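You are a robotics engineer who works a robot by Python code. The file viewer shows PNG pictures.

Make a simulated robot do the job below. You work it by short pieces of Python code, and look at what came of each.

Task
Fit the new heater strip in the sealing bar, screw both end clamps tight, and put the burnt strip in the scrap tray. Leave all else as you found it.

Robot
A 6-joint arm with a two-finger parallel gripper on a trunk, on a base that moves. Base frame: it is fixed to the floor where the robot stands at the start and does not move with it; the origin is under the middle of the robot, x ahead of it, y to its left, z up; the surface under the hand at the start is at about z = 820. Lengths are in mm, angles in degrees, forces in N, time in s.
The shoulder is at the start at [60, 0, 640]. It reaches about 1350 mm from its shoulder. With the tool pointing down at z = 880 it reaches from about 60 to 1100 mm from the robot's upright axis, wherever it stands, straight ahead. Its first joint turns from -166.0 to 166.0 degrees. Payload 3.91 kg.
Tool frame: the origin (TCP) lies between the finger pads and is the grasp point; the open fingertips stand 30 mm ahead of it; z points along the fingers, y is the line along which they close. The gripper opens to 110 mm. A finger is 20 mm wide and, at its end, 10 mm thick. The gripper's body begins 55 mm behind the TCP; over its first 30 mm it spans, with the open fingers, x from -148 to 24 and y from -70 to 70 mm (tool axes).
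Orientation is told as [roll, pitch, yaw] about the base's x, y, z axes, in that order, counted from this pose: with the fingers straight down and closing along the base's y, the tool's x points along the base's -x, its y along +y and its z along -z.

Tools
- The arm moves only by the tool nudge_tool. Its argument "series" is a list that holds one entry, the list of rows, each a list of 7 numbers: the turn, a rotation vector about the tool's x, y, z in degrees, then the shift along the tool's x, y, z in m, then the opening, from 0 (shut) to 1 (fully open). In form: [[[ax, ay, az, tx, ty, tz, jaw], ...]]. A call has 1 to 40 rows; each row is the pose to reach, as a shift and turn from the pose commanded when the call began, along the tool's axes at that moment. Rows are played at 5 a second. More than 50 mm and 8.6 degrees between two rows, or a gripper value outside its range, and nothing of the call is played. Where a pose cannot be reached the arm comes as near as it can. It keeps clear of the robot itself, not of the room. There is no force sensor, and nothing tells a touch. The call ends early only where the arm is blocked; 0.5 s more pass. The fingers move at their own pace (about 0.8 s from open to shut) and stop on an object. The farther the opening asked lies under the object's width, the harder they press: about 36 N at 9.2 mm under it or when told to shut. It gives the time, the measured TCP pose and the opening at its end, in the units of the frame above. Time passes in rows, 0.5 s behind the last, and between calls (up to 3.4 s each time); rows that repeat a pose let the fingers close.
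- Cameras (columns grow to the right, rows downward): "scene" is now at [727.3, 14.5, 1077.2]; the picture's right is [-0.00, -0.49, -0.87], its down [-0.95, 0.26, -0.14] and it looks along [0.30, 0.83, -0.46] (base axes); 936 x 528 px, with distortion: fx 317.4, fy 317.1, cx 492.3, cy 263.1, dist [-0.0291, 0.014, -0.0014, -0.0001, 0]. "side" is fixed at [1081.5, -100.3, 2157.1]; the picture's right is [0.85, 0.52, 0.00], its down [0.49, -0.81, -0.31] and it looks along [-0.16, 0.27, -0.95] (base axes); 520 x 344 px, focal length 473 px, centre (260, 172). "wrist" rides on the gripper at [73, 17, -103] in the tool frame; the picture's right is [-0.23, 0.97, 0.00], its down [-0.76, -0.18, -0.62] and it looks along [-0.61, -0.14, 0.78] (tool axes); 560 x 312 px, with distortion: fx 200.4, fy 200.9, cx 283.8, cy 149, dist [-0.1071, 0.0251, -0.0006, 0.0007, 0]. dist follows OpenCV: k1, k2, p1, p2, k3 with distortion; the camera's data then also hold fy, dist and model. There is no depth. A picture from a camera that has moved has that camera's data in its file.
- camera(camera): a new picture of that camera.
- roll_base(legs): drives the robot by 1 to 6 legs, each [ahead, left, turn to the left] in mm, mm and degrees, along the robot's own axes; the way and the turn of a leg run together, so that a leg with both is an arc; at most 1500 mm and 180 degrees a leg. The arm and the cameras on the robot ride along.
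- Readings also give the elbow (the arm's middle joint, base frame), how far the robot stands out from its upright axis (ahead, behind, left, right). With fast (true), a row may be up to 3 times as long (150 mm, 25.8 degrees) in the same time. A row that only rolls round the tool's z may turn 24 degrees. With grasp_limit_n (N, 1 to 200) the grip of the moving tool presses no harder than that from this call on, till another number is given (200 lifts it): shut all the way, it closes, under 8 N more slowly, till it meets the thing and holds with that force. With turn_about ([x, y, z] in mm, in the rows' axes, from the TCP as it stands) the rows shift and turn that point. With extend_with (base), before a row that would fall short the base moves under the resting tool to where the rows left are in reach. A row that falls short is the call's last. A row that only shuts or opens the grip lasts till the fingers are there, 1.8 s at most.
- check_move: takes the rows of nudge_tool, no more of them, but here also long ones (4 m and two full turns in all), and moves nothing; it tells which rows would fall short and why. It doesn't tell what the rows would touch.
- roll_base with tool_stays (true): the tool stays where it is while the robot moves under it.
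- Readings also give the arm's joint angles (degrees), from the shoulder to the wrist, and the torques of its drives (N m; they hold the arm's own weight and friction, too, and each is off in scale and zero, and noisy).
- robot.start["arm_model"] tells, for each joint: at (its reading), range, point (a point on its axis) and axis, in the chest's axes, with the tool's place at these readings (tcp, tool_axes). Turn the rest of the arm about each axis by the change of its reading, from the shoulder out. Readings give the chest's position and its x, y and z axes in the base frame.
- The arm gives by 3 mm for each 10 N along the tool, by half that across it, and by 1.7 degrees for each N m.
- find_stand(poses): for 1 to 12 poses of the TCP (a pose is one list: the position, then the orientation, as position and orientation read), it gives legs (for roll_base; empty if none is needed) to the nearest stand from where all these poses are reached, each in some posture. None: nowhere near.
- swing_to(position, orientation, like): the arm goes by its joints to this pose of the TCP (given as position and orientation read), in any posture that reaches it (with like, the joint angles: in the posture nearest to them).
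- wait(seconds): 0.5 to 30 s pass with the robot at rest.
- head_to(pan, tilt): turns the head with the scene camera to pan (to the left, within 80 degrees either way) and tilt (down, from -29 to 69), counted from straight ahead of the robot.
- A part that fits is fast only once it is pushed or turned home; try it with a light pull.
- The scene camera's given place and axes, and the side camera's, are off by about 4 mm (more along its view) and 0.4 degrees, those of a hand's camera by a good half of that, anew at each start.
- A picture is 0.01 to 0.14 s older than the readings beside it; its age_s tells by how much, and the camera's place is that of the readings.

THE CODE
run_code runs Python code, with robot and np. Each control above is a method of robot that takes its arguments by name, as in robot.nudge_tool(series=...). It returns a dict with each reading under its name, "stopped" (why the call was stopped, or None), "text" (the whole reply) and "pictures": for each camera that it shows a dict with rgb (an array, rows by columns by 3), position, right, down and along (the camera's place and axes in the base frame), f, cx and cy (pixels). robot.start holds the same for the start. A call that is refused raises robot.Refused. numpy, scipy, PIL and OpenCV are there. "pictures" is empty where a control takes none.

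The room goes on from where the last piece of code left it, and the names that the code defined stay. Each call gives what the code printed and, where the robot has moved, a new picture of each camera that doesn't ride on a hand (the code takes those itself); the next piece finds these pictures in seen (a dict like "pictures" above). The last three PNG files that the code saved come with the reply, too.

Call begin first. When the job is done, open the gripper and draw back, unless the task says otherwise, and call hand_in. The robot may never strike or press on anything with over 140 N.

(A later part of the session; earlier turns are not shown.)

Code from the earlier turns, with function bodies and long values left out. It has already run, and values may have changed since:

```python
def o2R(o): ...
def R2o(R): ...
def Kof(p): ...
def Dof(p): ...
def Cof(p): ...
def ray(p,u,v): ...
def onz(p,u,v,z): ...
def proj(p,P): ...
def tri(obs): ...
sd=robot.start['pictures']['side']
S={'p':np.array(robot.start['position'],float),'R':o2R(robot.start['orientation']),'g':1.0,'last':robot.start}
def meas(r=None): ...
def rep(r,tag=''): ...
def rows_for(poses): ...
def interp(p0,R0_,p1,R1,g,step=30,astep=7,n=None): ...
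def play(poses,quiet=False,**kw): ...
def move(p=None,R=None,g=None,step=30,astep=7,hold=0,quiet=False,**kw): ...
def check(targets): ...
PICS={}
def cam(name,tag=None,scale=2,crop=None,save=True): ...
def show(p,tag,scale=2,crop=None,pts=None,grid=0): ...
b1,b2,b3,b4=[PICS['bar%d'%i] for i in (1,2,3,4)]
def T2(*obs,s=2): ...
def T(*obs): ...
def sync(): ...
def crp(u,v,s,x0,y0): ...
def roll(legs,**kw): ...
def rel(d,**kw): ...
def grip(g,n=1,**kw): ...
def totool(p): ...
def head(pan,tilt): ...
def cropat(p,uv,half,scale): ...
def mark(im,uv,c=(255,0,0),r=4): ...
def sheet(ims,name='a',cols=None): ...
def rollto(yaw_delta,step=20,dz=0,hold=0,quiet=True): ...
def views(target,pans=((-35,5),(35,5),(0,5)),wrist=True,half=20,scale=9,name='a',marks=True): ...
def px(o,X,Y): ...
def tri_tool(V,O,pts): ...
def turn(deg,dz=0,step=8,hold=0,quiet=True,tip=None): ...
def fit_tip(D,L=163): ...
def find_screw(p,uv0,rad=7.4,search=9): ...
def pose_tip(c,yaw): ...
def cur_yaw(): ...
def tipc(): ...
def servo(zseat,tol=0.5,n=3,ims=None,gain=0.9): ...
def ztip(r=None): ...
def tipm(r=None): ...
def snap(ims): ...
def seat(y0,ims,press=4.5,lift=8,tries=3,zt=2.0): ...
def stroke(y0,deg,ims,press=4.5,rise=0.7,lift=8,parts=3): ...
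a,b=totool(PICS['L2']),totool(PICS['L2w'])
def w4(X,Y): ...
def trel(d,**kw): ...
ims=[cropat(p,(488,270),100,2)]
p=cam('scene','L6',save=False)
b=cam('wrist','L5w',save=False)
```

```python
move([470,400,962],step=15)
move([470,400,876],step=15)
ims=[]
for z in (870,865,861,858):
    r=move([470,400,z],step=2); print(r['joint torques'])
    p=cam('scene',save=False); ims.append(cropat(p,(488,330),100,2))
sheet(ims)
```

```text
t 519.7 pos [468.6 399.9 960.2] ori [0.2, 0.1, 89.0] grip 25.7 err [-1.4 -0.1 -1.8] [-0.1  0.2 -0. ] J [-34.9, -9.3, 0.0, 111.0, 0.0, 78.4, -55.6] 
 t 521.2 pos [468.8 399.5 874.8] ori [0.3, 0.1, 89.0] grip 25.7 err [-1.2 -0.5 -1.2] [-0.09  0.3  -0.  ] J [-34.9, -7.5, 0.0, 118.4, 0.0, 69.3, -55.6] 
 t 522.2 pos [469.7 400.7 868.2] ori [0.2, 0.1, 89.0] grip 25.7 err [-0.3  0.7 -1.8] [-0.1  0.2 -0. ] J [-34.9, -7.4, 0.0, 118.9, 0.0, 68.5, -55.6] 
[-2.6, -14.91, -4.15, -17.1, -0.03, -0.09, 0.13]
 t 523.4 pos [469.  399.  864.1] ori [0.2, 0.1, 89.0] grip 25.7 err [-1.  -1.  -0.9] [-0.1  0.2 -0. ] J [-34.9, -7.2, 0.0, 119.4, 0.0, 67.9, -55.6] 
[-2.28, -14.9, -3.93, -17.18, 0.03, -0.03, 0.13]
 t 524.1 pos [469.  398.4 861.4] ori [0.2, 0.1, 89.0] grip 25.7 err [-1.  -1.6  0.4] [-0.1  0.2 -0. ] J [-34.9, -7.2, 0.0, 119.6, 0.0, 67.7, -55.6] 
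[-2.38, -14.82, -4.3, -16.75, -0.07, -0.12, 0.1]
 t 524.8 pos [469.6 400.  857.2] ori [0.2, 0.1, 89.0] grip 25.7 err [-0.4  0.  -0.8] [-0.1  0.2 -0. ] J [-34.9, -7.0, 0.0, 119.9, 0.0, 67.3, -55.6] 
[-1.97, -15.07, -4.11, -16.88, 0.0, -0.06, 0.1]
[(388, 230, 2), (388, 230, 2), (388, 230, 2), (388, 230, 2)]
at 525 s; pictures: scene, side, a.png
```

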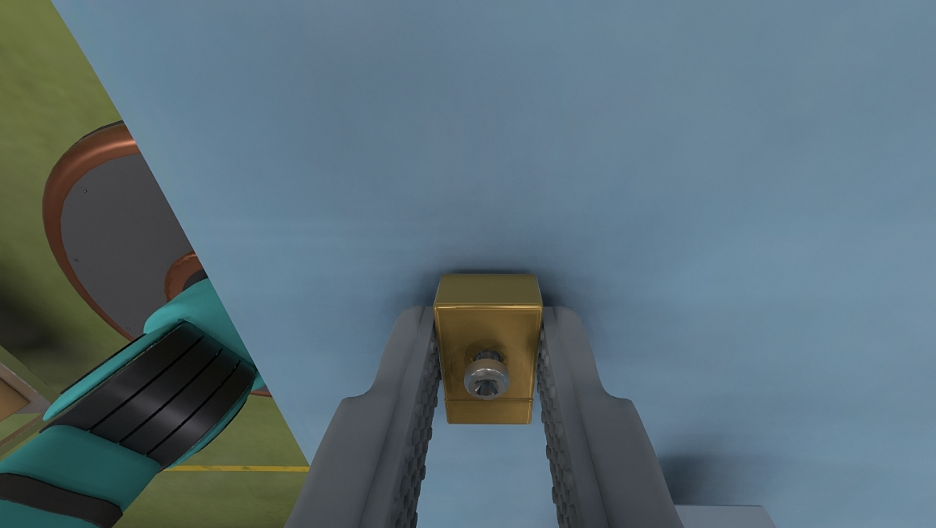

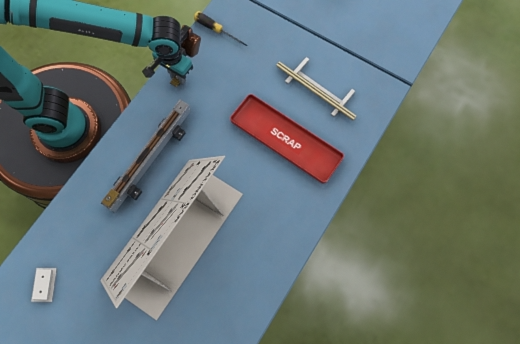

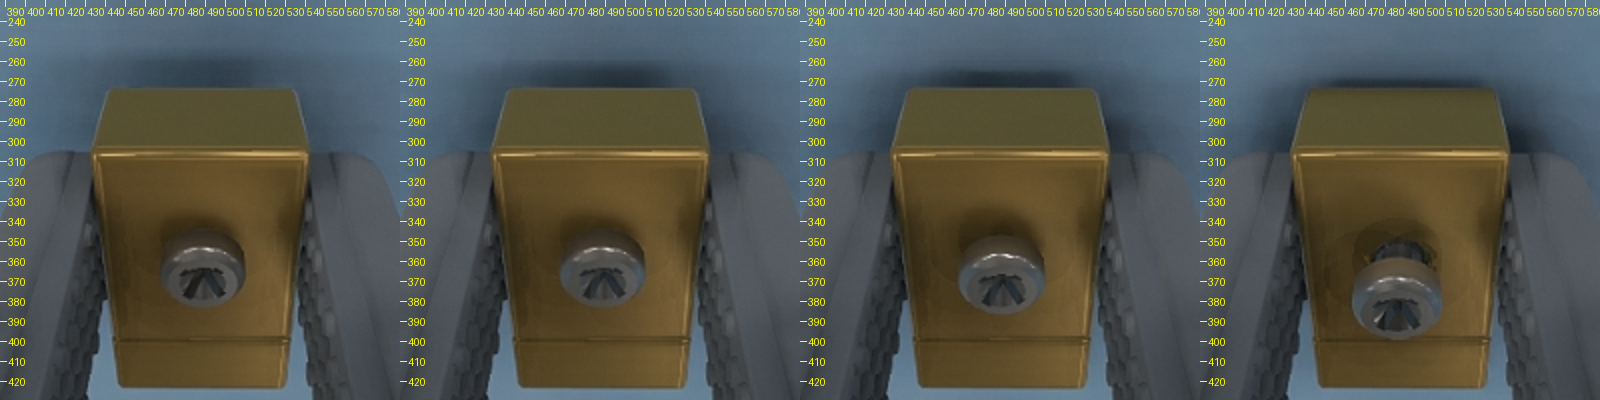

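```python
r=move([470,400,855.3],step=2); print(r['joint torques'])
PL={'cmd':(S['p'].copy(),S['R'].copy())}
p=cam('scene','L7',save=False); ims=[cropat(p,(488,330),100,2)]
grip(0.28,2); grip(0.38,2)
p=cam('scene','L8',save=False); ims.append(cropat(p,(488,330),100,2))
rel([0,0,30],step=8,quiet=True); rel([0,0,90],step=30,quiet=True)
sheet(ims)
move([520,150,1000],[0,0,0],astep=8)
move([547.5,-30.5,1000],[0,0,-91],astep=8)
move([547.5,-30.5,945],step=15)
a=totool(cam('scene','R2',save=False)); b=totool(cam('wrist','R2w',scale=4,crop=(200,40,380,200)))
```

```text
t 525.7 pos [469.9 399.6 853.7] ori [0.2, 0.1, 89.0] grip 25.7 err [-0.1 -0.4 -1.6] [-0.1  0.2 -0. ] J [-34.9, -7.0, 0.0, 120.1, 0.0, 66.9, -55.6] 
[-1.84, -14.79, -4.41, -16.25, -0.07, 0.01, 0.11]
 t 526.5 pos [468.6 399.  854.4] ori [0.2, 0.1, 89.0] grip 31.0 err [-1.4 -1.  -0.9] [-0.1  0.2 -0. ] J [-34.9, -7.0, 0.0, 120.2, 0.0, 66.9, -55.6] 
 t 527.4 pos [469.1 399.5 854. ] ori [-0.1, 0.1, 89.0] grip 42.2 err [-0.9 -0.5 -1.3] [-0.1 -0.1  0. ] J [-35.0, -7.1, 0.0, 120.2, -0.3, 66.6, -55.4] 
[(388, 230, 2), (388, 230, 2)]
 t 532.7 pos [519.6 148.  999.5] ori [0.2, -0.1, 0.1] grip 42.2 err [-0.4 -2.  -0.5] [ 0.2 -0.1  0.1] J [-4.1, -12.8, 0.0, 110.0, 0.2, 82.5, 2.4] 
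 t 536.3 pos [547.5 -31.4 997.4] ori [0.2, 0.3, -90.7] grip 42.2 err [ 0.  -0.9 -2.6] [ 0.3 -0.2  0.3] J [16.4, -7.6, 0.0, 105.5, 0.4, 81.9, 72.7] 
 t 537.6 pos [548.  -31.9 943.2] ori [0.0, 0.3, -90.7] grip 42.2 err [ 0.5 -1.4 -1.8] [ 0.3 -0.   0.3] J [16.5, -7.1, 0.0, 110.7, 0.4, 76.3, 72.6]
at 538 s; pictures: scene, side, a.png, R2w.png
```

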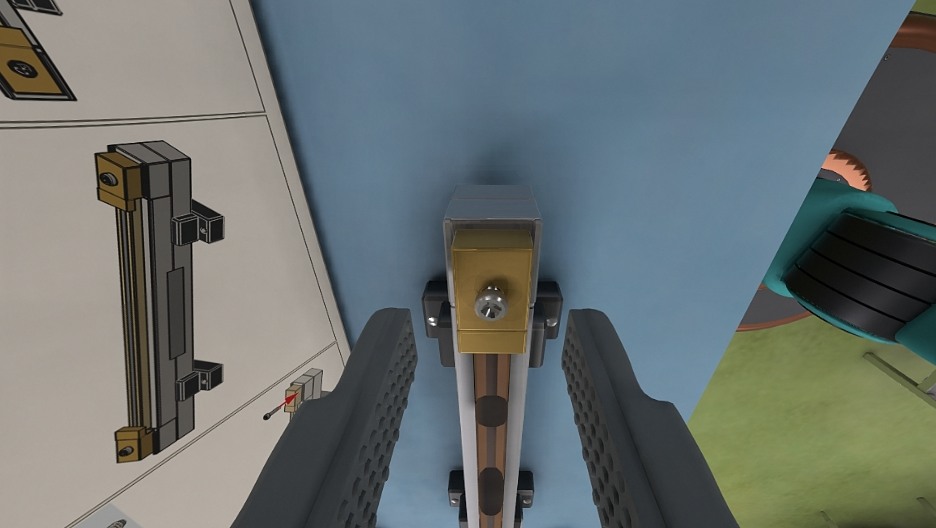

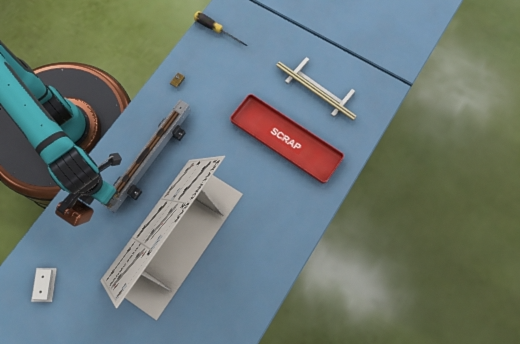

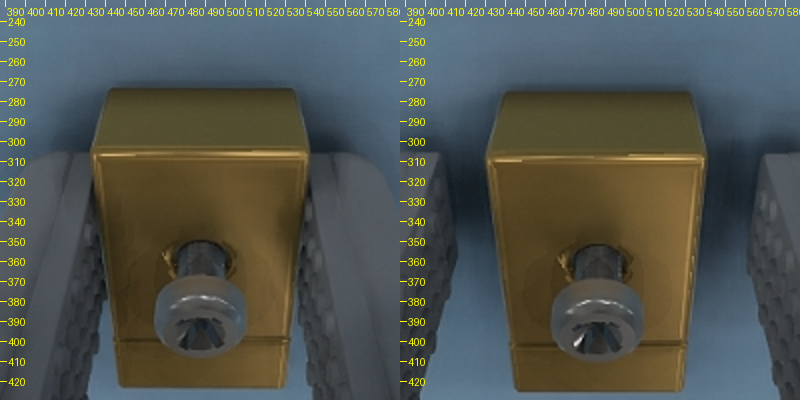

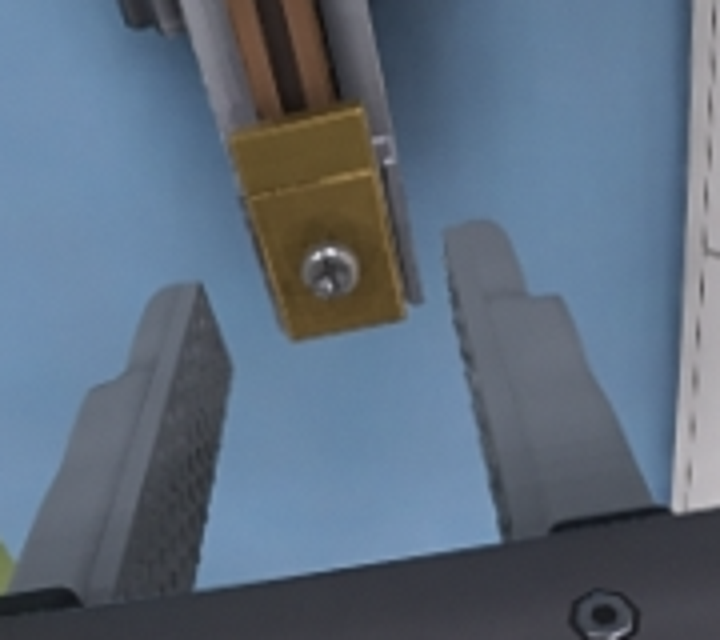

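```python
trel([-0.7,-0.5,29],step=6)
grip(0.0,2)
CR={'cmd':(S['p'].copy(),S['R'].copy()),'meas':meas()}
p=cam('scene','R3',save=False); b=cam('wrist','R3w',save=False)
ims=[cropat(p,(488,310),100,2)]
for d in (3,4,5):
    r=rel([0,0,d],step=2); print(r['joint torques'])
    p=cam('scene',save=False); ims.append(cropat(p,(488,310),100,2))
sheet(ims)
```

```text
t 539.0 pos [546.5 -29.9 914.3] ori [0.2, 0.3, -90.7] grip 42.2 err [-0.49  1.29 -1.7 ] [ 0.3 -0.2  0.3] J [16.4, -6.6, 0.0, 113.3, 0.4, 73.1, 72.6] 
 t 540.3 pos [547.5 -31.6 914.4] ori [0.1, 0.4, -90.7] grip 25.8 err [ 0.51 -0.41 -1.6 ] [ 0.4  -0.11  0.3 ] J [16.5, -6.6, 0.0, 113.2, 0.4, 73.2, 72.6] 
 t 541.4 pos [547.6 -30.9 917.2] ori [0.1, 0.4, -90.7] grip 25.8 err [ 0.61  0.29 -1.8 ] [ 0.4  -0.11  0.3 ] J [16.4, -6.6, 0.0, 113.0, 0.4, 73.5, 72.7] 
[-2.26, -16.21, -4.39, -17.63, -0.12, -0.1, 0.12]
 t 542.1 pos [547.2 -30.9 920.4] ori [0.1, 0.4, -90.7] grip 25.8 err [ 0.21  0.29 -2.6 ] [ 0.4  -0.11  0.3 ] J [16.4, -6.7, 0.0, 112.7, 0.4, 74.0, 72.7] 
[-2.79, -15.74, -4.09, -17.41, -0.25, 0.0, 0.13]
 t 543.0 pos [548.3 -31.1 926.5] ori [0.1, 0.4, -90.7] grip 25.8 err [ 1.31  0.09 -1.5 ] [ 0.4  -0.11  0.3 ] J [16.4, -6.7, 0.0, 112.1, 0.4, 74.5, 72.7] 
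[-2.65, -15.13, -3.94, -17.7, -0.11, 0.0, 0.03]
[(388, 210, 2), (388, 210, 2), (388, 210, 2), (388, 210, 2)]
at 543 s; pictures: scene, side, a.png
```

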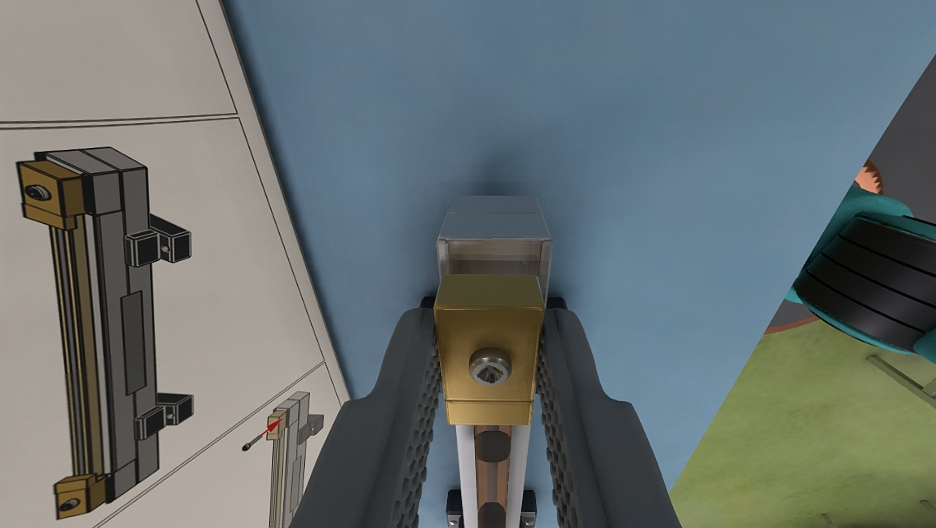

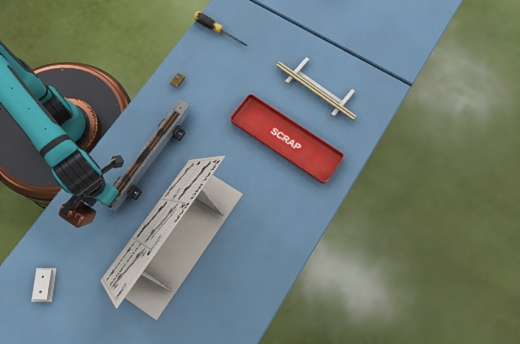

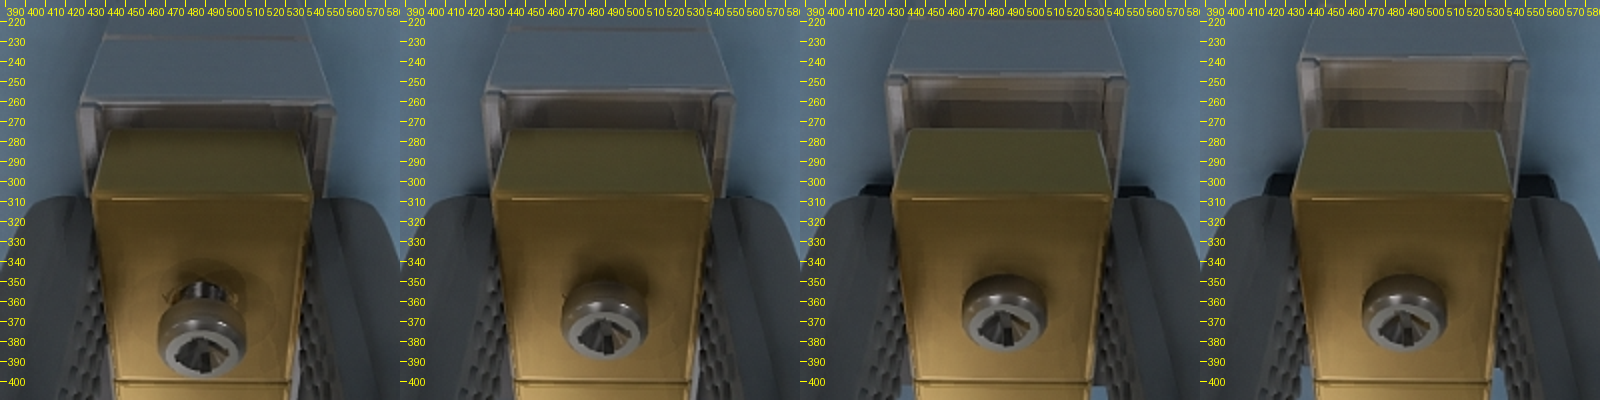

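```python
rel([0,0,10],step=3,quiet=True); p=cam('scene','R4',save=False)
rel([0,0,25],step=6,quiet=True); p=cam('scene','R5',save=False)
move([470,-110,963],step=15,quiet=True)
move([470,-110,870],step=15,quiet=True)
r=move([470,-110,855.5],step=2); print(r['joint torques'])
PR={'cmd':(S['p'].copy(),S['R'].copy())}
p=cam('scene','R7',save=False); ims=[cropat(p,(488,330),100,2)]
grip(0.28,2,quiet=True); grip(0.38,2,quiet=True)
p=cam('scene','R8',save=False); ims.append(cropat(p,(488,330),100,2))
rel([0,0,30],step=8,quiet=True); rel([0,0,90],step=30,quiet=True)
sheet(ims)
move([465,137,990],[0,-10,-1],astep=8)
head(0,10)
p=cam('scene','st1',scale=2,crop=(70,170,900,330))
```

```text
t 551.8 pos [ 471.3 -110.1  854.6] ori [0.0, 0.0, -90.7] grip 25.8 err [ 1.3 -0.1 -0.9] [0.  0.  0.3] J [28.1, -8.7, 0.0, 121.8, 0.1, 66.8, 61.0] 
[-2.1, -11.57, -3.99, -15.88, -0.13, -0.23, 0.13]
[(388, 230, 2), (388, 230, 2)]
 t 559.0 pos [465.6 138.3 988.1] ori [0.2, -10.0, -1.0] grip 41.6 err [ 0.6  1.3 -1.9] [ 0.2  -0.    0.03] J [-3.2, -21.6, 0.0, 118.3, -0.4, 73.2, 2.7]
at 560 s; pictures: scene, side, a.png, st1.png
```

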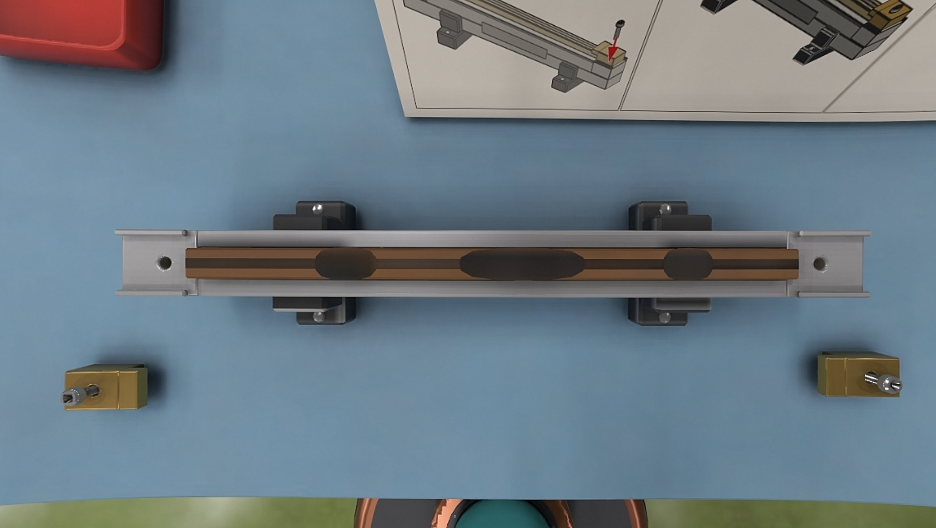

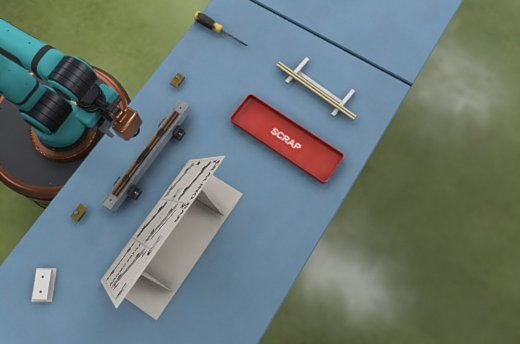

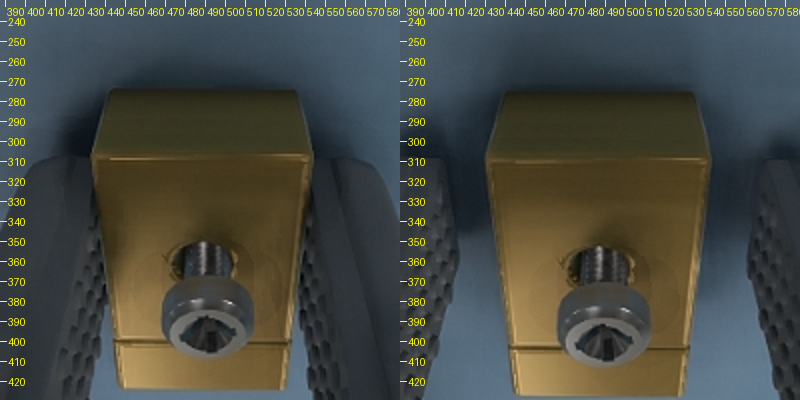

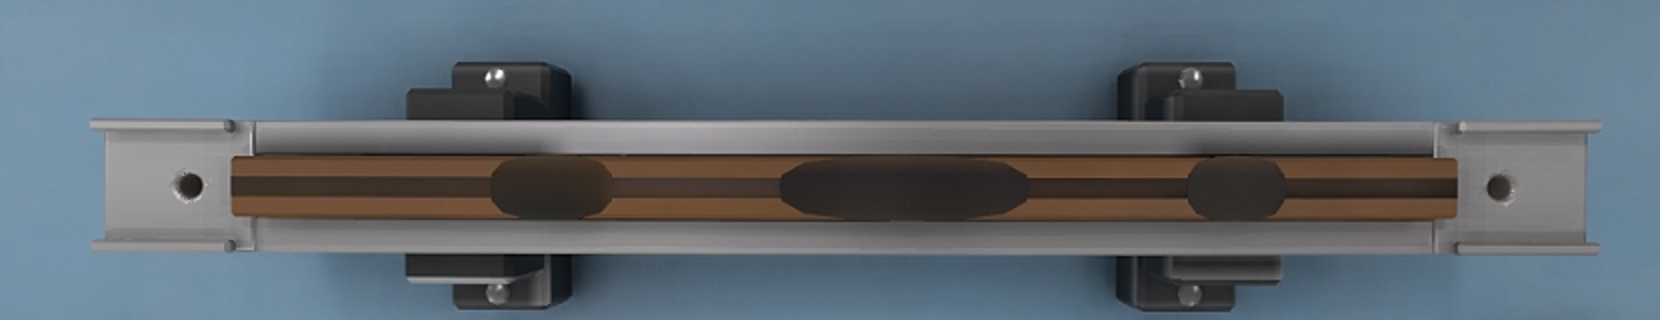

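```python
p=PICS['st1']
for n,(u,v,z) in dict(holeL=(188,185,880.5),holeR=(1500,187,880.5),sL=(232,186,888),sR=(1457,188,888),w1=(700,156,888),w2=(700,217,888)).items(): print(n,onz(p,*crp(u,v,2,70,170),z))
move([550.5,137.5,1000],[0,0,89],g=0.3,astep=8)
head(0,50)
move([550.5,137.5,930],step=15)
a=totool(cam('scene','S2',save=False)); b=totool(cam('wrist','S2w',scale=4,crop=(200,40,380,200)))
```

```text
holeL [553.76 304.6  880.5 ]
holeR [547.63 -28.15 880.5 ]
sL [553.22 285.93 888.  ]
sR [547.74 -10.05 888.  ]
w1 [558.65 171.67 888.  ]
w2 [544.08 171.93 888.  ]
 t 563.8 pos [550.6 137.1 999.4] ori [0.0, -0.1, 88.9] grip 33.2 err [ 0.1 -0.4 -0.6] [ 0.1 -0.  -0.1] J [-2.7, -9.7, 0.0, 107.3, 0.1, 82.3, -87.8] 
 t 566.5 pos [550.9 137.5 926.6] ori [0.1, -0.1, 88.9] grip 33.2 err [ 0.4  0.  -3.4] [ 0.1  0.1 -0.1] J [-2.7, -8.9, 0.0, 114.0, 0.1, 74.8, -87.7]
at 566 s; pictures: scene, side, S2w.png
```

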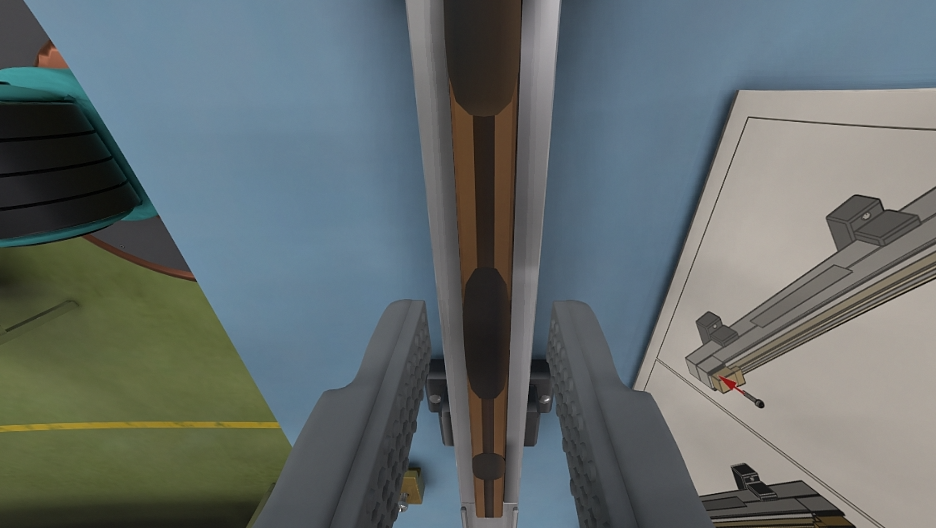

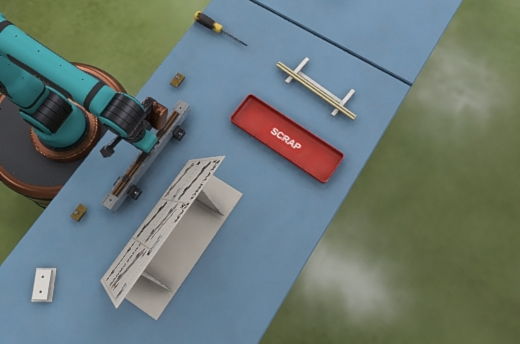

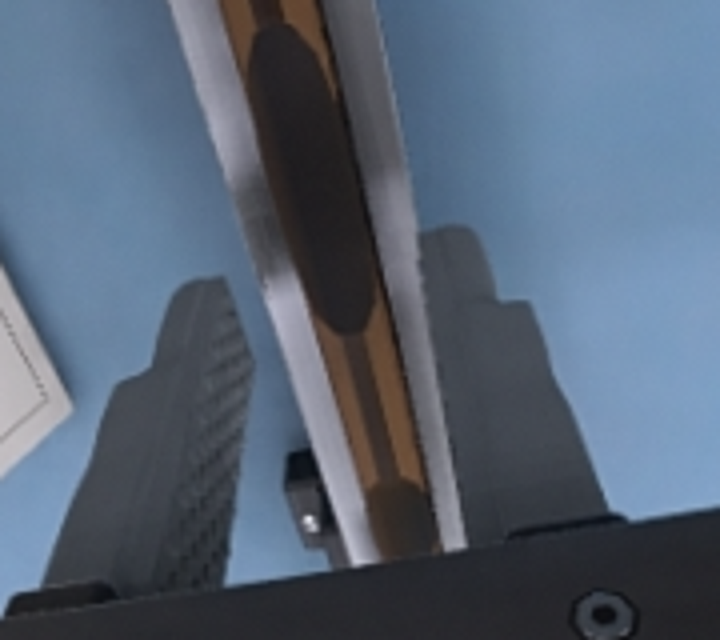

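```python
t1=tri([(a,486,267),(b,*w4(346,335))]); t2=tri([(a,488,399),(b,*w4(275,24))]); print(t1,t2)
ztop=(t1[0][2]+t2[0][2])/2; dz=ztop-30.5+6; print(ztop,dz)
assert 10<dz<20
trel([0,1.0,dz],step=4)
grip(0.0,2,grasp_limit_n=30)
ST={'cmd':(S['p'].copy(),S['R'].copy()),'meas':meas()}
p=cam('scene','S3',save=False); b=cam('wrist','S3w',save=False)
r=rel([0,0,12],step=2); print(r['joint torques'])
p=cam('scene','S4',save=False)
r=rel([0,0,30],step=6)
```

```text
(array([-13.35,   1.29,  40.06]), [1.18, 1.18]) (array([48.21,  2.03, 41.31]), [0.29, 0.29])
40.68095866080886 16.180958660808862
 t 567.9 pos [549.2 138.  912.1] ori [0.0, -0.1, 88.9] grip 33.2 err [-0.3   0.48 -1.72] [ 0.1 -0.  -0.1] J [-2.7, -8.7, 0.0, 115.5, 0.1, 73.1, -87.7] 
 t 569.1 pos [549.1 138.2 911.6] ori [0.2, -0.1, 88.9] grip 14.4 err [-0.4   0.68 -2.22] [ 0.1  0.2 -0.1] J [-2.8, -8.7, 0.0, 115.5, 0.1, 73.2, -87.7] 
 t 570.7 pos [549.5 137.8 924.1] ori [0.2, -0.1, 88.9] grip 14.4 err [-0.    0.28 -1.72] [ 0.1  0.2 -0.1] J [-2.7, -8.9, 0.0, 114.4, 0.1, 74.5, -87.7] 
[-2.51, -14.41, -4.15, -17.38, 0.0, 0.05, 0.11]
 t 572.1 pos [549.7 137.2 954.5] ori [0.2, -0.1, 88.9] grip 14.4 err [ 0.2  -0.32 -1.32] [ 0.1  0.2 -0.1] J [-2.7, -9.4, 0.0, 111.7, 0.1, 77.7, -87.7]
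at 572 s; pictures: scene, side
```

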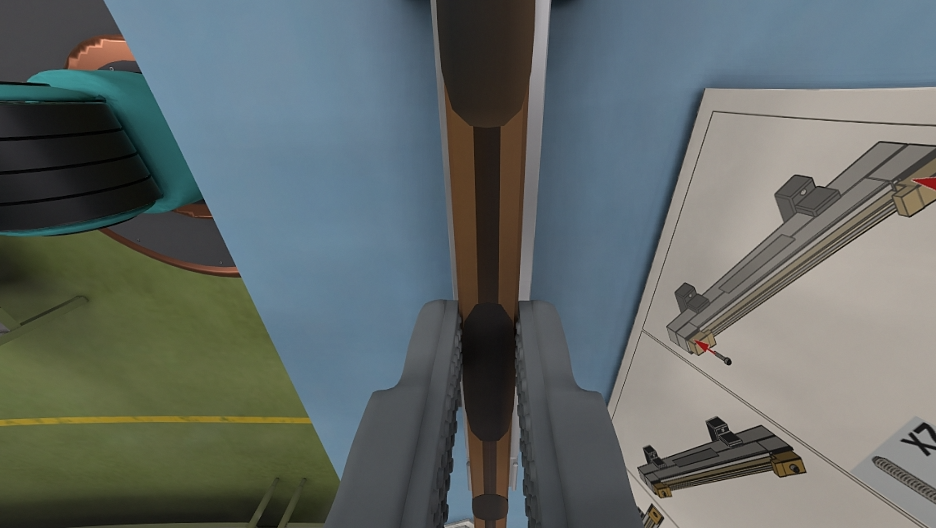

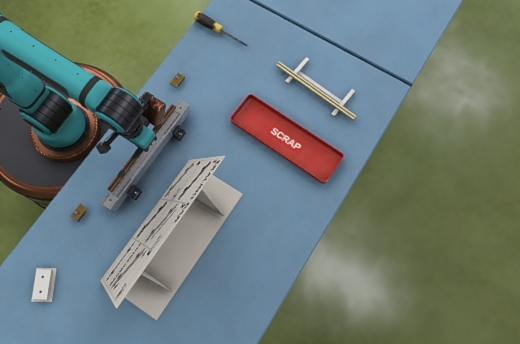

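```python
move([550,460,980],step=20)
move([600,450,980],[0,0,-4.3],astep=6)
move([866,408,950],step=20)
head(0,10)
p=cam('scene','T1',save=False)
b=cam('wrist','T1w',scale=1.5)
```

```text
t 576.1 pos [547.9 459.9 980.6] ori [0.2, 0.0, 88.9] grip 14.4 err [-2.1 -0.1  0.6] [ 0.   0.2 -0.1] J [-35.5, -0.1, 0.0, 99.7, 0.1, 80.4, -54.9] 
 t 579.8 pos [599.  449.9 978.7] ori [0.1, -0.2, -4.0] grip 14.4 err [-1.  -0.1 -1.3] [ 0.09 -0.21  0.3 ] J [-32.2, 3.4, 0.0, 95.8, -0.1, 80.3, 34.8] 
 t 583.9 pos [867.3 408.7 948.7] ori [0.0, -0.1, -3.9] grip 14.4 err [ 1.3  0.7 -1.3] [-0.01 -0.1   0.4 ] J [-20.7, 26.3, 0.0, 67.6, -0.1, 85.5, 23.1]
at 585 s; pictures: scene, side, T1w.png
```

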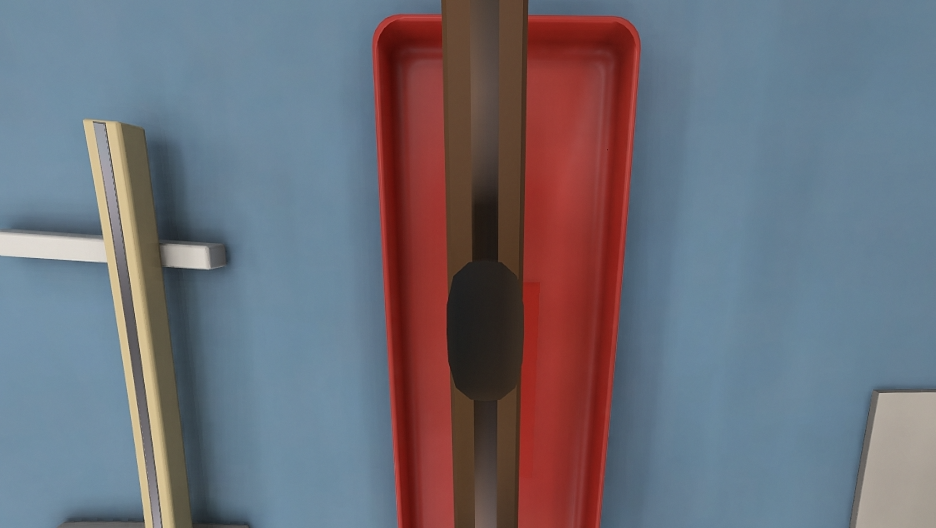

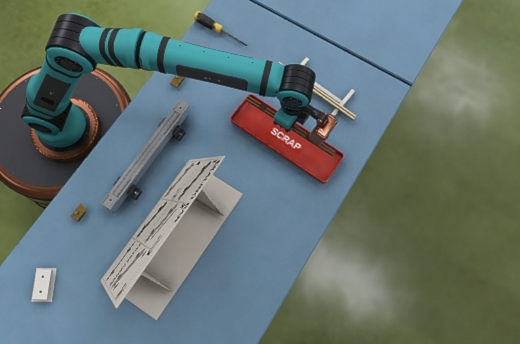

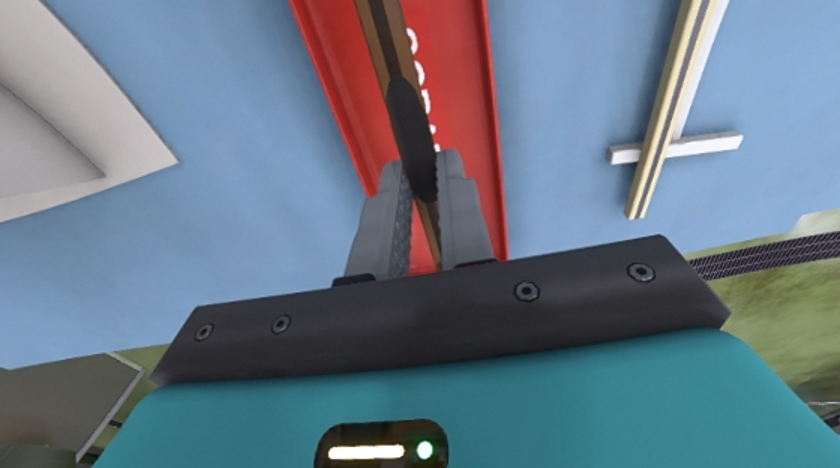

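```python
p=PICS['T1']
print('far rim corners',tri([(p,378,20),(sd,1030/3,465/3)]),tri([(p,635,22),(sd,978/3,546/3)]))
for z in (845,850):
    print(z,onz(p,505,15,z),onz(p,373,50,z),onz(p,641,50,z),onz(p,397,527,z),onz(p,605,527,z))
    print('near', onz(b2,600/2,38/2,z),onz(b2,445/2,0,z),onz(b2,790/2,10/2,z))
print(tri([(b1,268/2,55/2),(b2,768/2,43/2),(b4,492/2,435/2)]))
```

```text
far rim corners (array([1039.56,  443.66,  841.14]), [0.56, 0.56]) (array([1033.76,  340.76,  842.28]), [2.91, 2.91])
845 [1035.81  392.31  845.  ] [1026.88  446.52  845.  ] [1019.38  338.07  845.  ] [796.39 464.93 845.  ] [788.97 354.08 845.  ]
near [688.25 420.81 845.  ] [699.73 468.99 845.  ] [696.86 361.19 845.  ]
850 [1033.11  392.66  850.  ] [1024.5   444.94  850.  ] [1017.27  340.36  850.  ] [802.24 462.7  850.  ] [795.07 355.8  850.  ]
near [684.35 417.75 850.  ] [695.53 464.69 850.  ] [692.73 359.64 850.  ]
(array([688.91, 368.13, 844.1 ]), [1.39, 1.47, 1.63])
at 585 s; pictures: none, as the robot has not moved
```

```python
move([862,405,905],step=12)
move([862,405,870],step=6)
for z in (866,863,861,859):
    r=move([862,405,z],step=2); print(r['joint torques'])
p=cam('scene',save=False)
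```

```text
t 586.3 pos [862.4 406.4 904.5] ori [0.0, -0.1, -3.9] grip 14.4 err [ 0.4  1.4 -0.5] [-0.01 -0.1   0.4 ] J [-20.6, 26.0, 0.0, 72.9, -0.1, 80.6, 23.0] 
 t 588.0 pos [860.9 406.3 869.6] ori [0.1, -0.2, -3.9] grip 14.4 err [-1.1  1.3 -0.4] [ 0.09 -0.21  0.4 ] J [-20.5, 26.2, 0.0, 76.1, -0.1, 77.1, 23.0] 
 t 588.6 pos [860.7 407.3 866.5] ori [0.0, -0.1, -3.9] grip 14.4 err [-1.3  2.3  0.5] [-0.01 -0.1   0.4 ] J [-20.6, 26.3, 0.0, 76.3, -0.1, 76.9, 23.1] 
[-2.56, -43.99, -4.24, -17.41, -0.11, -0.16, 0.13]
 t 589.2 pos [861.9 405.3 863. ] ori [0.0, -0.1, -3.9] grip 14.4 err [-0.1  0.3  0. ] [-0.01 -0.1   0.4 ] J [-20.6, 26.3, 0.0, 76.6, -0.1, 76.5, 23.1] 
[-2.22, -43.57, -4.14, -17.64, -0.16, -0.16, 0.11]
 t 589.7 pos [861.2 405.7 860.5] ori [0.0, -0.1, -3.9] grip 14.4 err [-0.8  0.7 -0.5] [-0.01 -0.1   0.4 ] J [-20.6, 26.3, 0.0, 76.8, -0.1, 76.3, 23.1] 
[-2.77, -43.46, -4.0, -17.57, -0.14, -0.15, 0.12]
 t 590.1 pos [861.  405.2 857.5] ori [0.0, -0.1, -3.9] grip 14.4 err [-1.   0.2 -1.5] [-0.01 -0.1   0.4 ] J [-20.6, 26.4, 0.0, 77.0, -0.1, 76.2, 23.0] 
[-1.91, -43.28, -4.07, -17.56, -0.18, -0.35, 0.06]
at 590 s; pictures: scene, side
```

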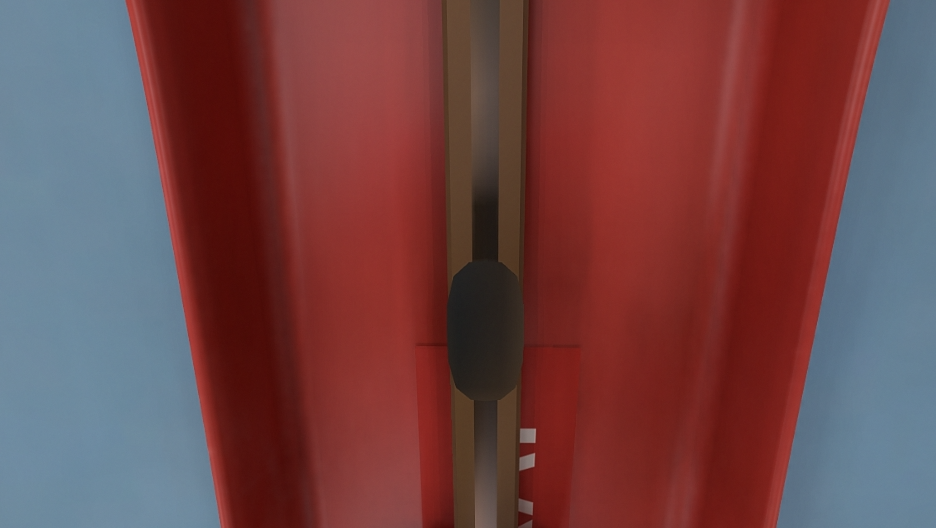

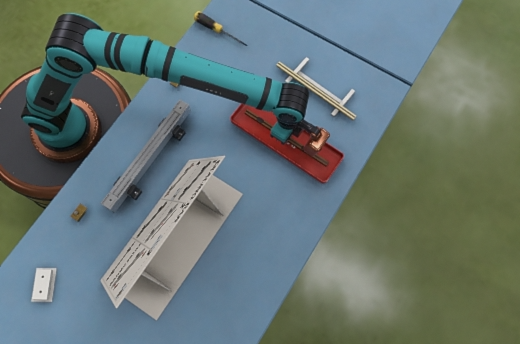

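```python
r=rel([0,0,-2]); print(r['joint torques'])
grip(0.19,2); grip(0.3,2)
rel([0,0,30],step=8,quiet=True); rel([0,0,110],step=30,quiet=True)
move([785,590,1010],[0,-10,-7])
p=cam('scene','N1',save=False)
```

```text
t 590.7 pos [860.9 405.  857.1] ori [0.1, 0.0, -3.9] grip 14.4 err [-1.1  0.   0.1] [ 0.1  -0.01  0.4 ] J [-20.6, 26.4, 0.0, 77.0, 0.0, 76.2, 23.0] 
[-2.26, -40.66, -4.12, -15.36, -0.45, -0.67, 0.15]
 t 591.5 pos [861.2 406.2 856.5] ori [0.0, 0.0, -3.9] grip 21.2 err [-0.8  1.2 -0.5] [ 0.  -0.   0.4] J [-20.6, 26.5, 0.0, 77.0, -0.1, 76.2, 23.0] 
 t 592.3 pos [862.2 405.5 856.2] ori [-0.2, 0.0, -3.9] grip 33.3 err [ 0.2  0.5 -0.8] [-0.2   0.01  0.4 ] J [-20.6, 26.6, 0.0, 77.0, -0.1, 76.2, 23.0] 
 t 596.8 pos [ 783.9  589.1 1011.1] ori [0.0, -10.1, -6.7] grip 33.3 err [-1.1 -0.9  1.1] [-0.01 -0.1   0.3 ] J [-35.5, 24.1, 0.0, 64.9, -6.6, 83.0, 41.1]
at 597 s; pictures: scene, side
```

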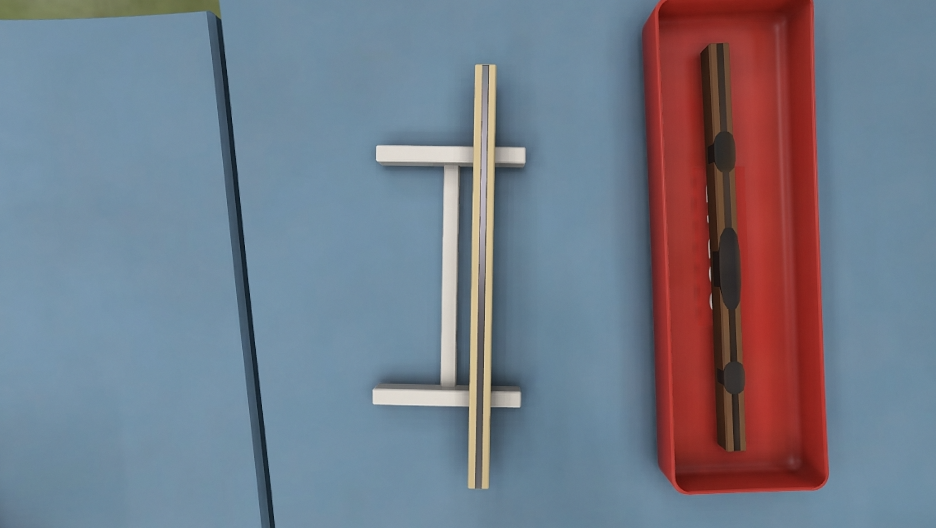

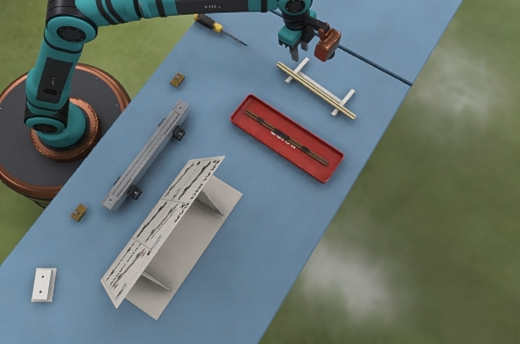

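```python
n1=PICS['N1']; t1=PICS['T1']
e1=tri([(n1,485.7,65),(t1,101,121)]); print('far end',e1)
print('rest corner top',tri([(n1,525.5,147),(t1,222,244)]))
zt=e1[0][2]
A=onz(n1,485.7,64.7,zt);B=onz(n1,478.3,488.3,zt); print(A,B,np.linalg.norm(A-B),(A+B)/2,np.degrees(np.arctan2(*(A-B)[1::-1])))
print('old',np.linalg.norm(onz(n1,718,43,834)-onz(n1,736,451,834)))
print('spine',onz(n1,457.5,276,830))
show(n1,'a',4,(420,50,560,180),grid=10); show(n1,'b',4,(420,370,560,500),grid=10)
```

```text
far end (array([1008.53,  567.57,  841.97]), [0.1, 0.1])
rest corner top (array([952.9 , 543.91, 824.4 ]), [1.16, 1.16])
[1008.85  567.56  841.97] [713.49 607.98 841.97] 298.1136221464291 [861.17 587.77 841.97] -7.792256644816105
old 298.6003981932092
spine [863.73 605.91 830.  ]
at 597 s; pictures: a.png, b.png
```

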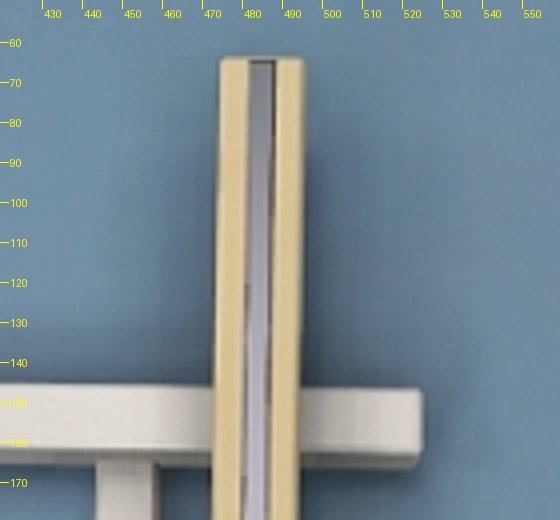

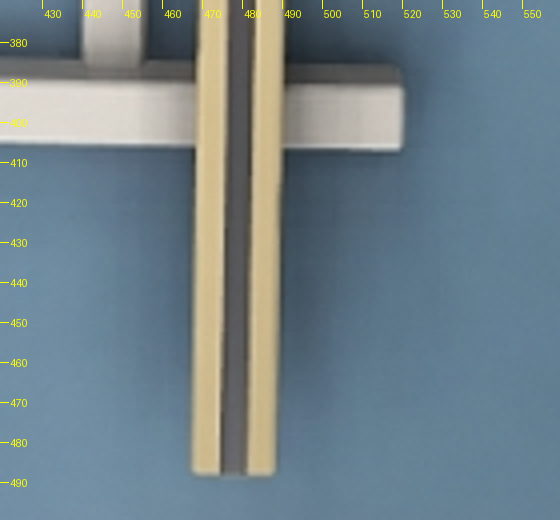

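```python
move([861.5,587.5,950],[0,0,-7.9],step=20)
head(0,50)
move([861.5,587.5,884],step=12)
a=totool(cam('scene','N2',save=False)); b=totool(cam('wrist','N2w',scale=4,crop=(200,0,380,200)))
```

```text
t 598.3 pos [859.5 588.1 951.9] ori [0.1, -0.2, -7.9] grip 33.3 err [-2.   0.6  1.9] [ 0.07 -0.21  0.  ] J [-31.3, 34.7, 0.0, 53.6, 0.0, 91.2, 37.6] 
 t 601.1 pos [858.8 587.6 883.7] ori [0.1, -0.1, -7.9] grip 33.3 err [-2.7  0.1 -0.3] [ 0.09 -0.11  0.  ] J [-31.3, 34.4, 0.0, 61.2, -0.1, 83.9, 37.6]
at 601 s; pictures: scene, side, N2w.png
```

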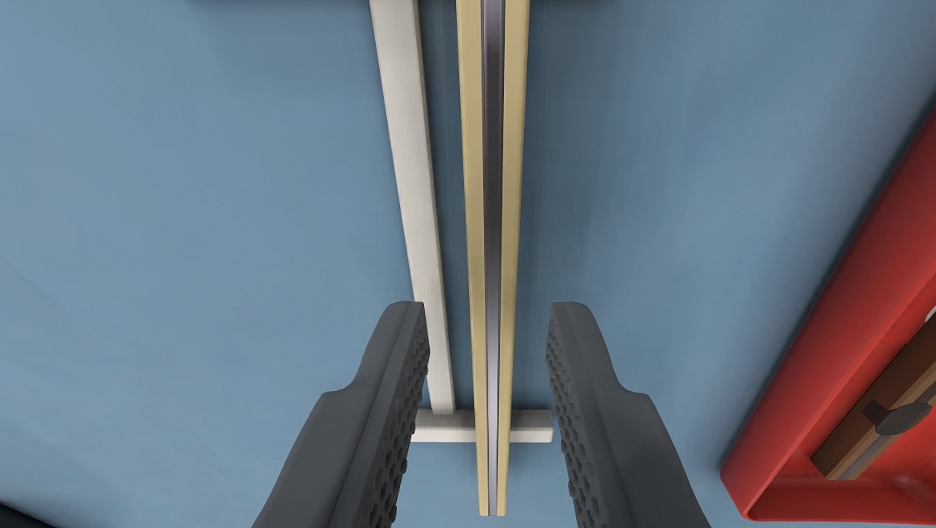

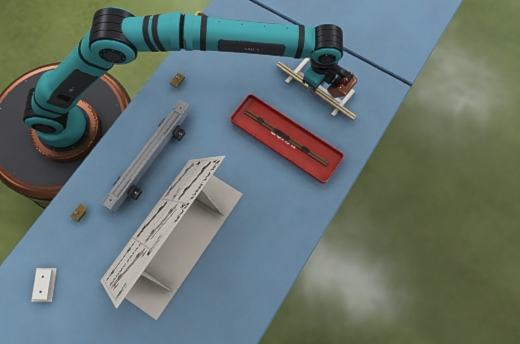

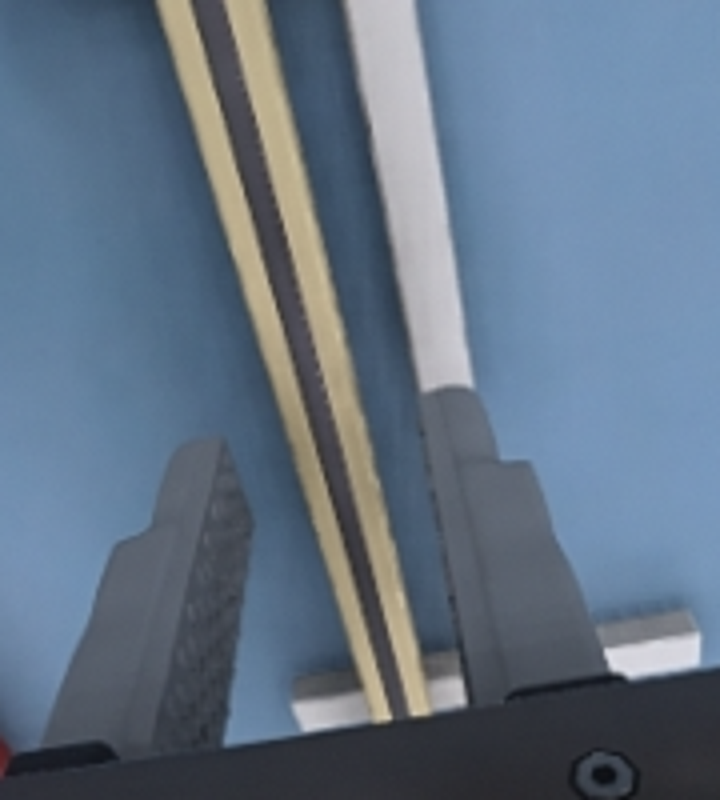

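```python
trel([-1,-1.5,17.5],step=4)
grip(0.0,2,grasp_limit_n=30)
p=cam('scene','N3',save=False); b=cam('wrist','N3w',save=False)
r=rel([0,0,12],step=3); print(r['joint torques'])
r=rel([0,0,40],step=8)
p=cam('scene','N4',save=False)
sheet([cropat(PICS['S3'],(488,400),128,2),cropat(PICS['N3'],(488,400),128,2),cropat(p,(488,400),128,2)])
```

```text
t 602.5 pos [861.1 587.  866.1] ori [0.1, -0.1, -7.9] grip 33.3 err [-1.18  1.12 -0.4 ] [ 0.09 -0.11  0.  ] J [-31.2, 34.5, 0.0, 62.9, -0.1, 82.1, 37.5] 
 t 603.6 pos [860.7 587.1 866.5] ori [0.0, -0.1, -7.9] grip 14.0 err [-1.58  1.22  0.  ] [-0.01 -0.1  -0.  ] J [-31.2, 34.5, 0.0, 62.8, -0.1, 82.3, 37.5] 
 t 604.9 pos [862.4 586.6 877.8] ori [-0.1, 0.0, -7.8] grip 14.0 err [ 0.12  0.72 -0.7 ] [-0.1   0.01  0.1 ] J [-31.2, 34.5, 0.0, 61.7, -0.1, 83.5, 37.5] 
[-2.73, -49.43, -4.16, -17.87, -0.25, -0.07, 0.12]
 t 606.2 pos [861.9 587.6 918.6] ori [-0.1, -0.1, -7.8] grip 14.0 err [-0.38  1.72  0.1 ] [-0.11 -0.09  0.1 ] J [-31.2, 34.6, 0.0, 57.4, -0.1, 87.7, 37.5] 
[(360, 272, 2), (360, 272, 2), (360, 272, 2)]
at 606 s; pictures: scene, side, a.png
```

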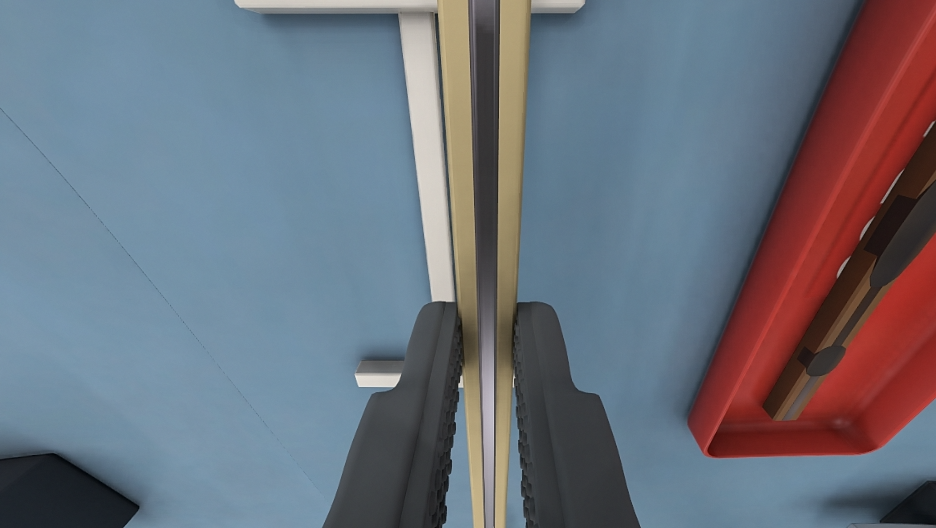

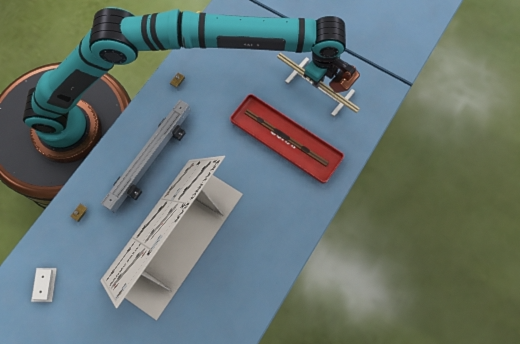

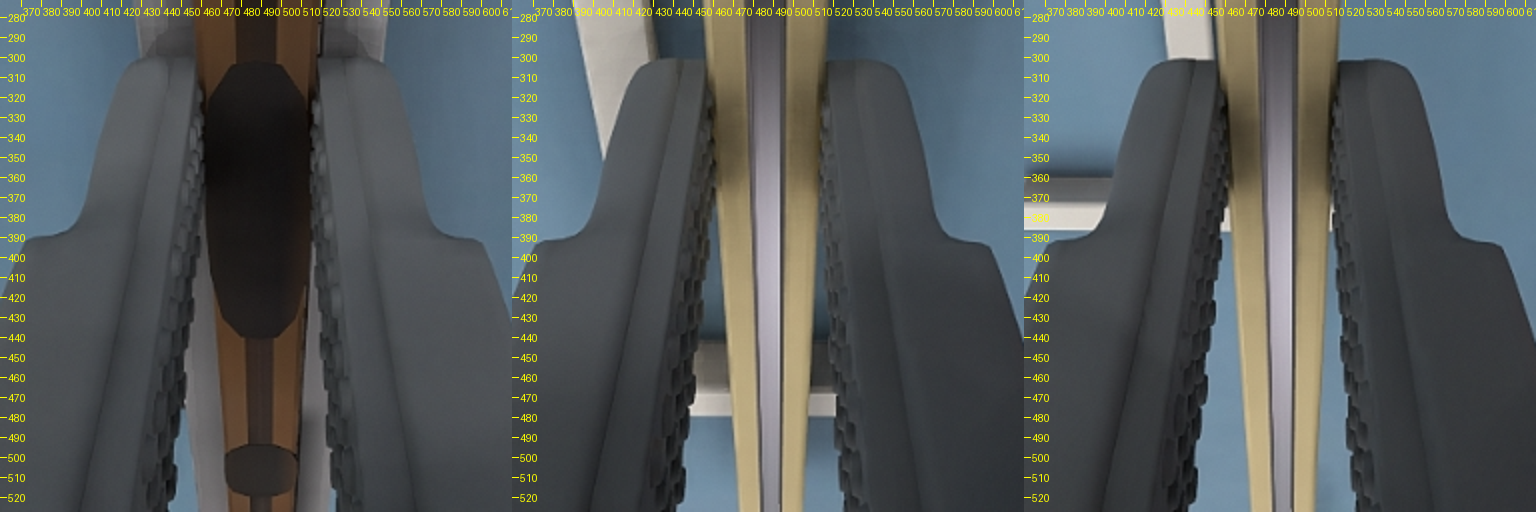

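```python
move([800,560,980],step=20,quiet=True)
move([600,470,980],step=20,quiet=True)
move([560,460,980],[0,0,89],astep=6,quiet=True)
move(ST['cmd'][0]+[0,0,66],ST['cmd'][1],step=20)
move(ST['cmd'][0]+[0,0,25],ST['cmd'][1],step=8)
head(0,-15)
p=cam('scene','I1',save=False); q=totool(p); print(q['position'],q['along'])
```

```text
t 619.0 pos [549.5 137.3 979.6] ori [0.1, 0.0, 89.0] grip 14.0 err [-0.   -0.22 -0.22] [0.  0.1 0. ] J [-2.7, -9.6, 0.0, 109.3, 0.0, 80.4, -87.8] 
 t 620.6 pos [550.4 136.7 938.2] ori [0.1, 0.0, 89.0] grip 14.0 err [ 0.9  -0.82 -0.62] [0.  0.1 0. ] J [-2.7, -9.2, 0.0, 113.2, 0.1, 76.0, -87.8] 
[-133.08    1.2   -47.77] [-0.26  0.    0.97]
at 622 s; pictures: scene, side
```

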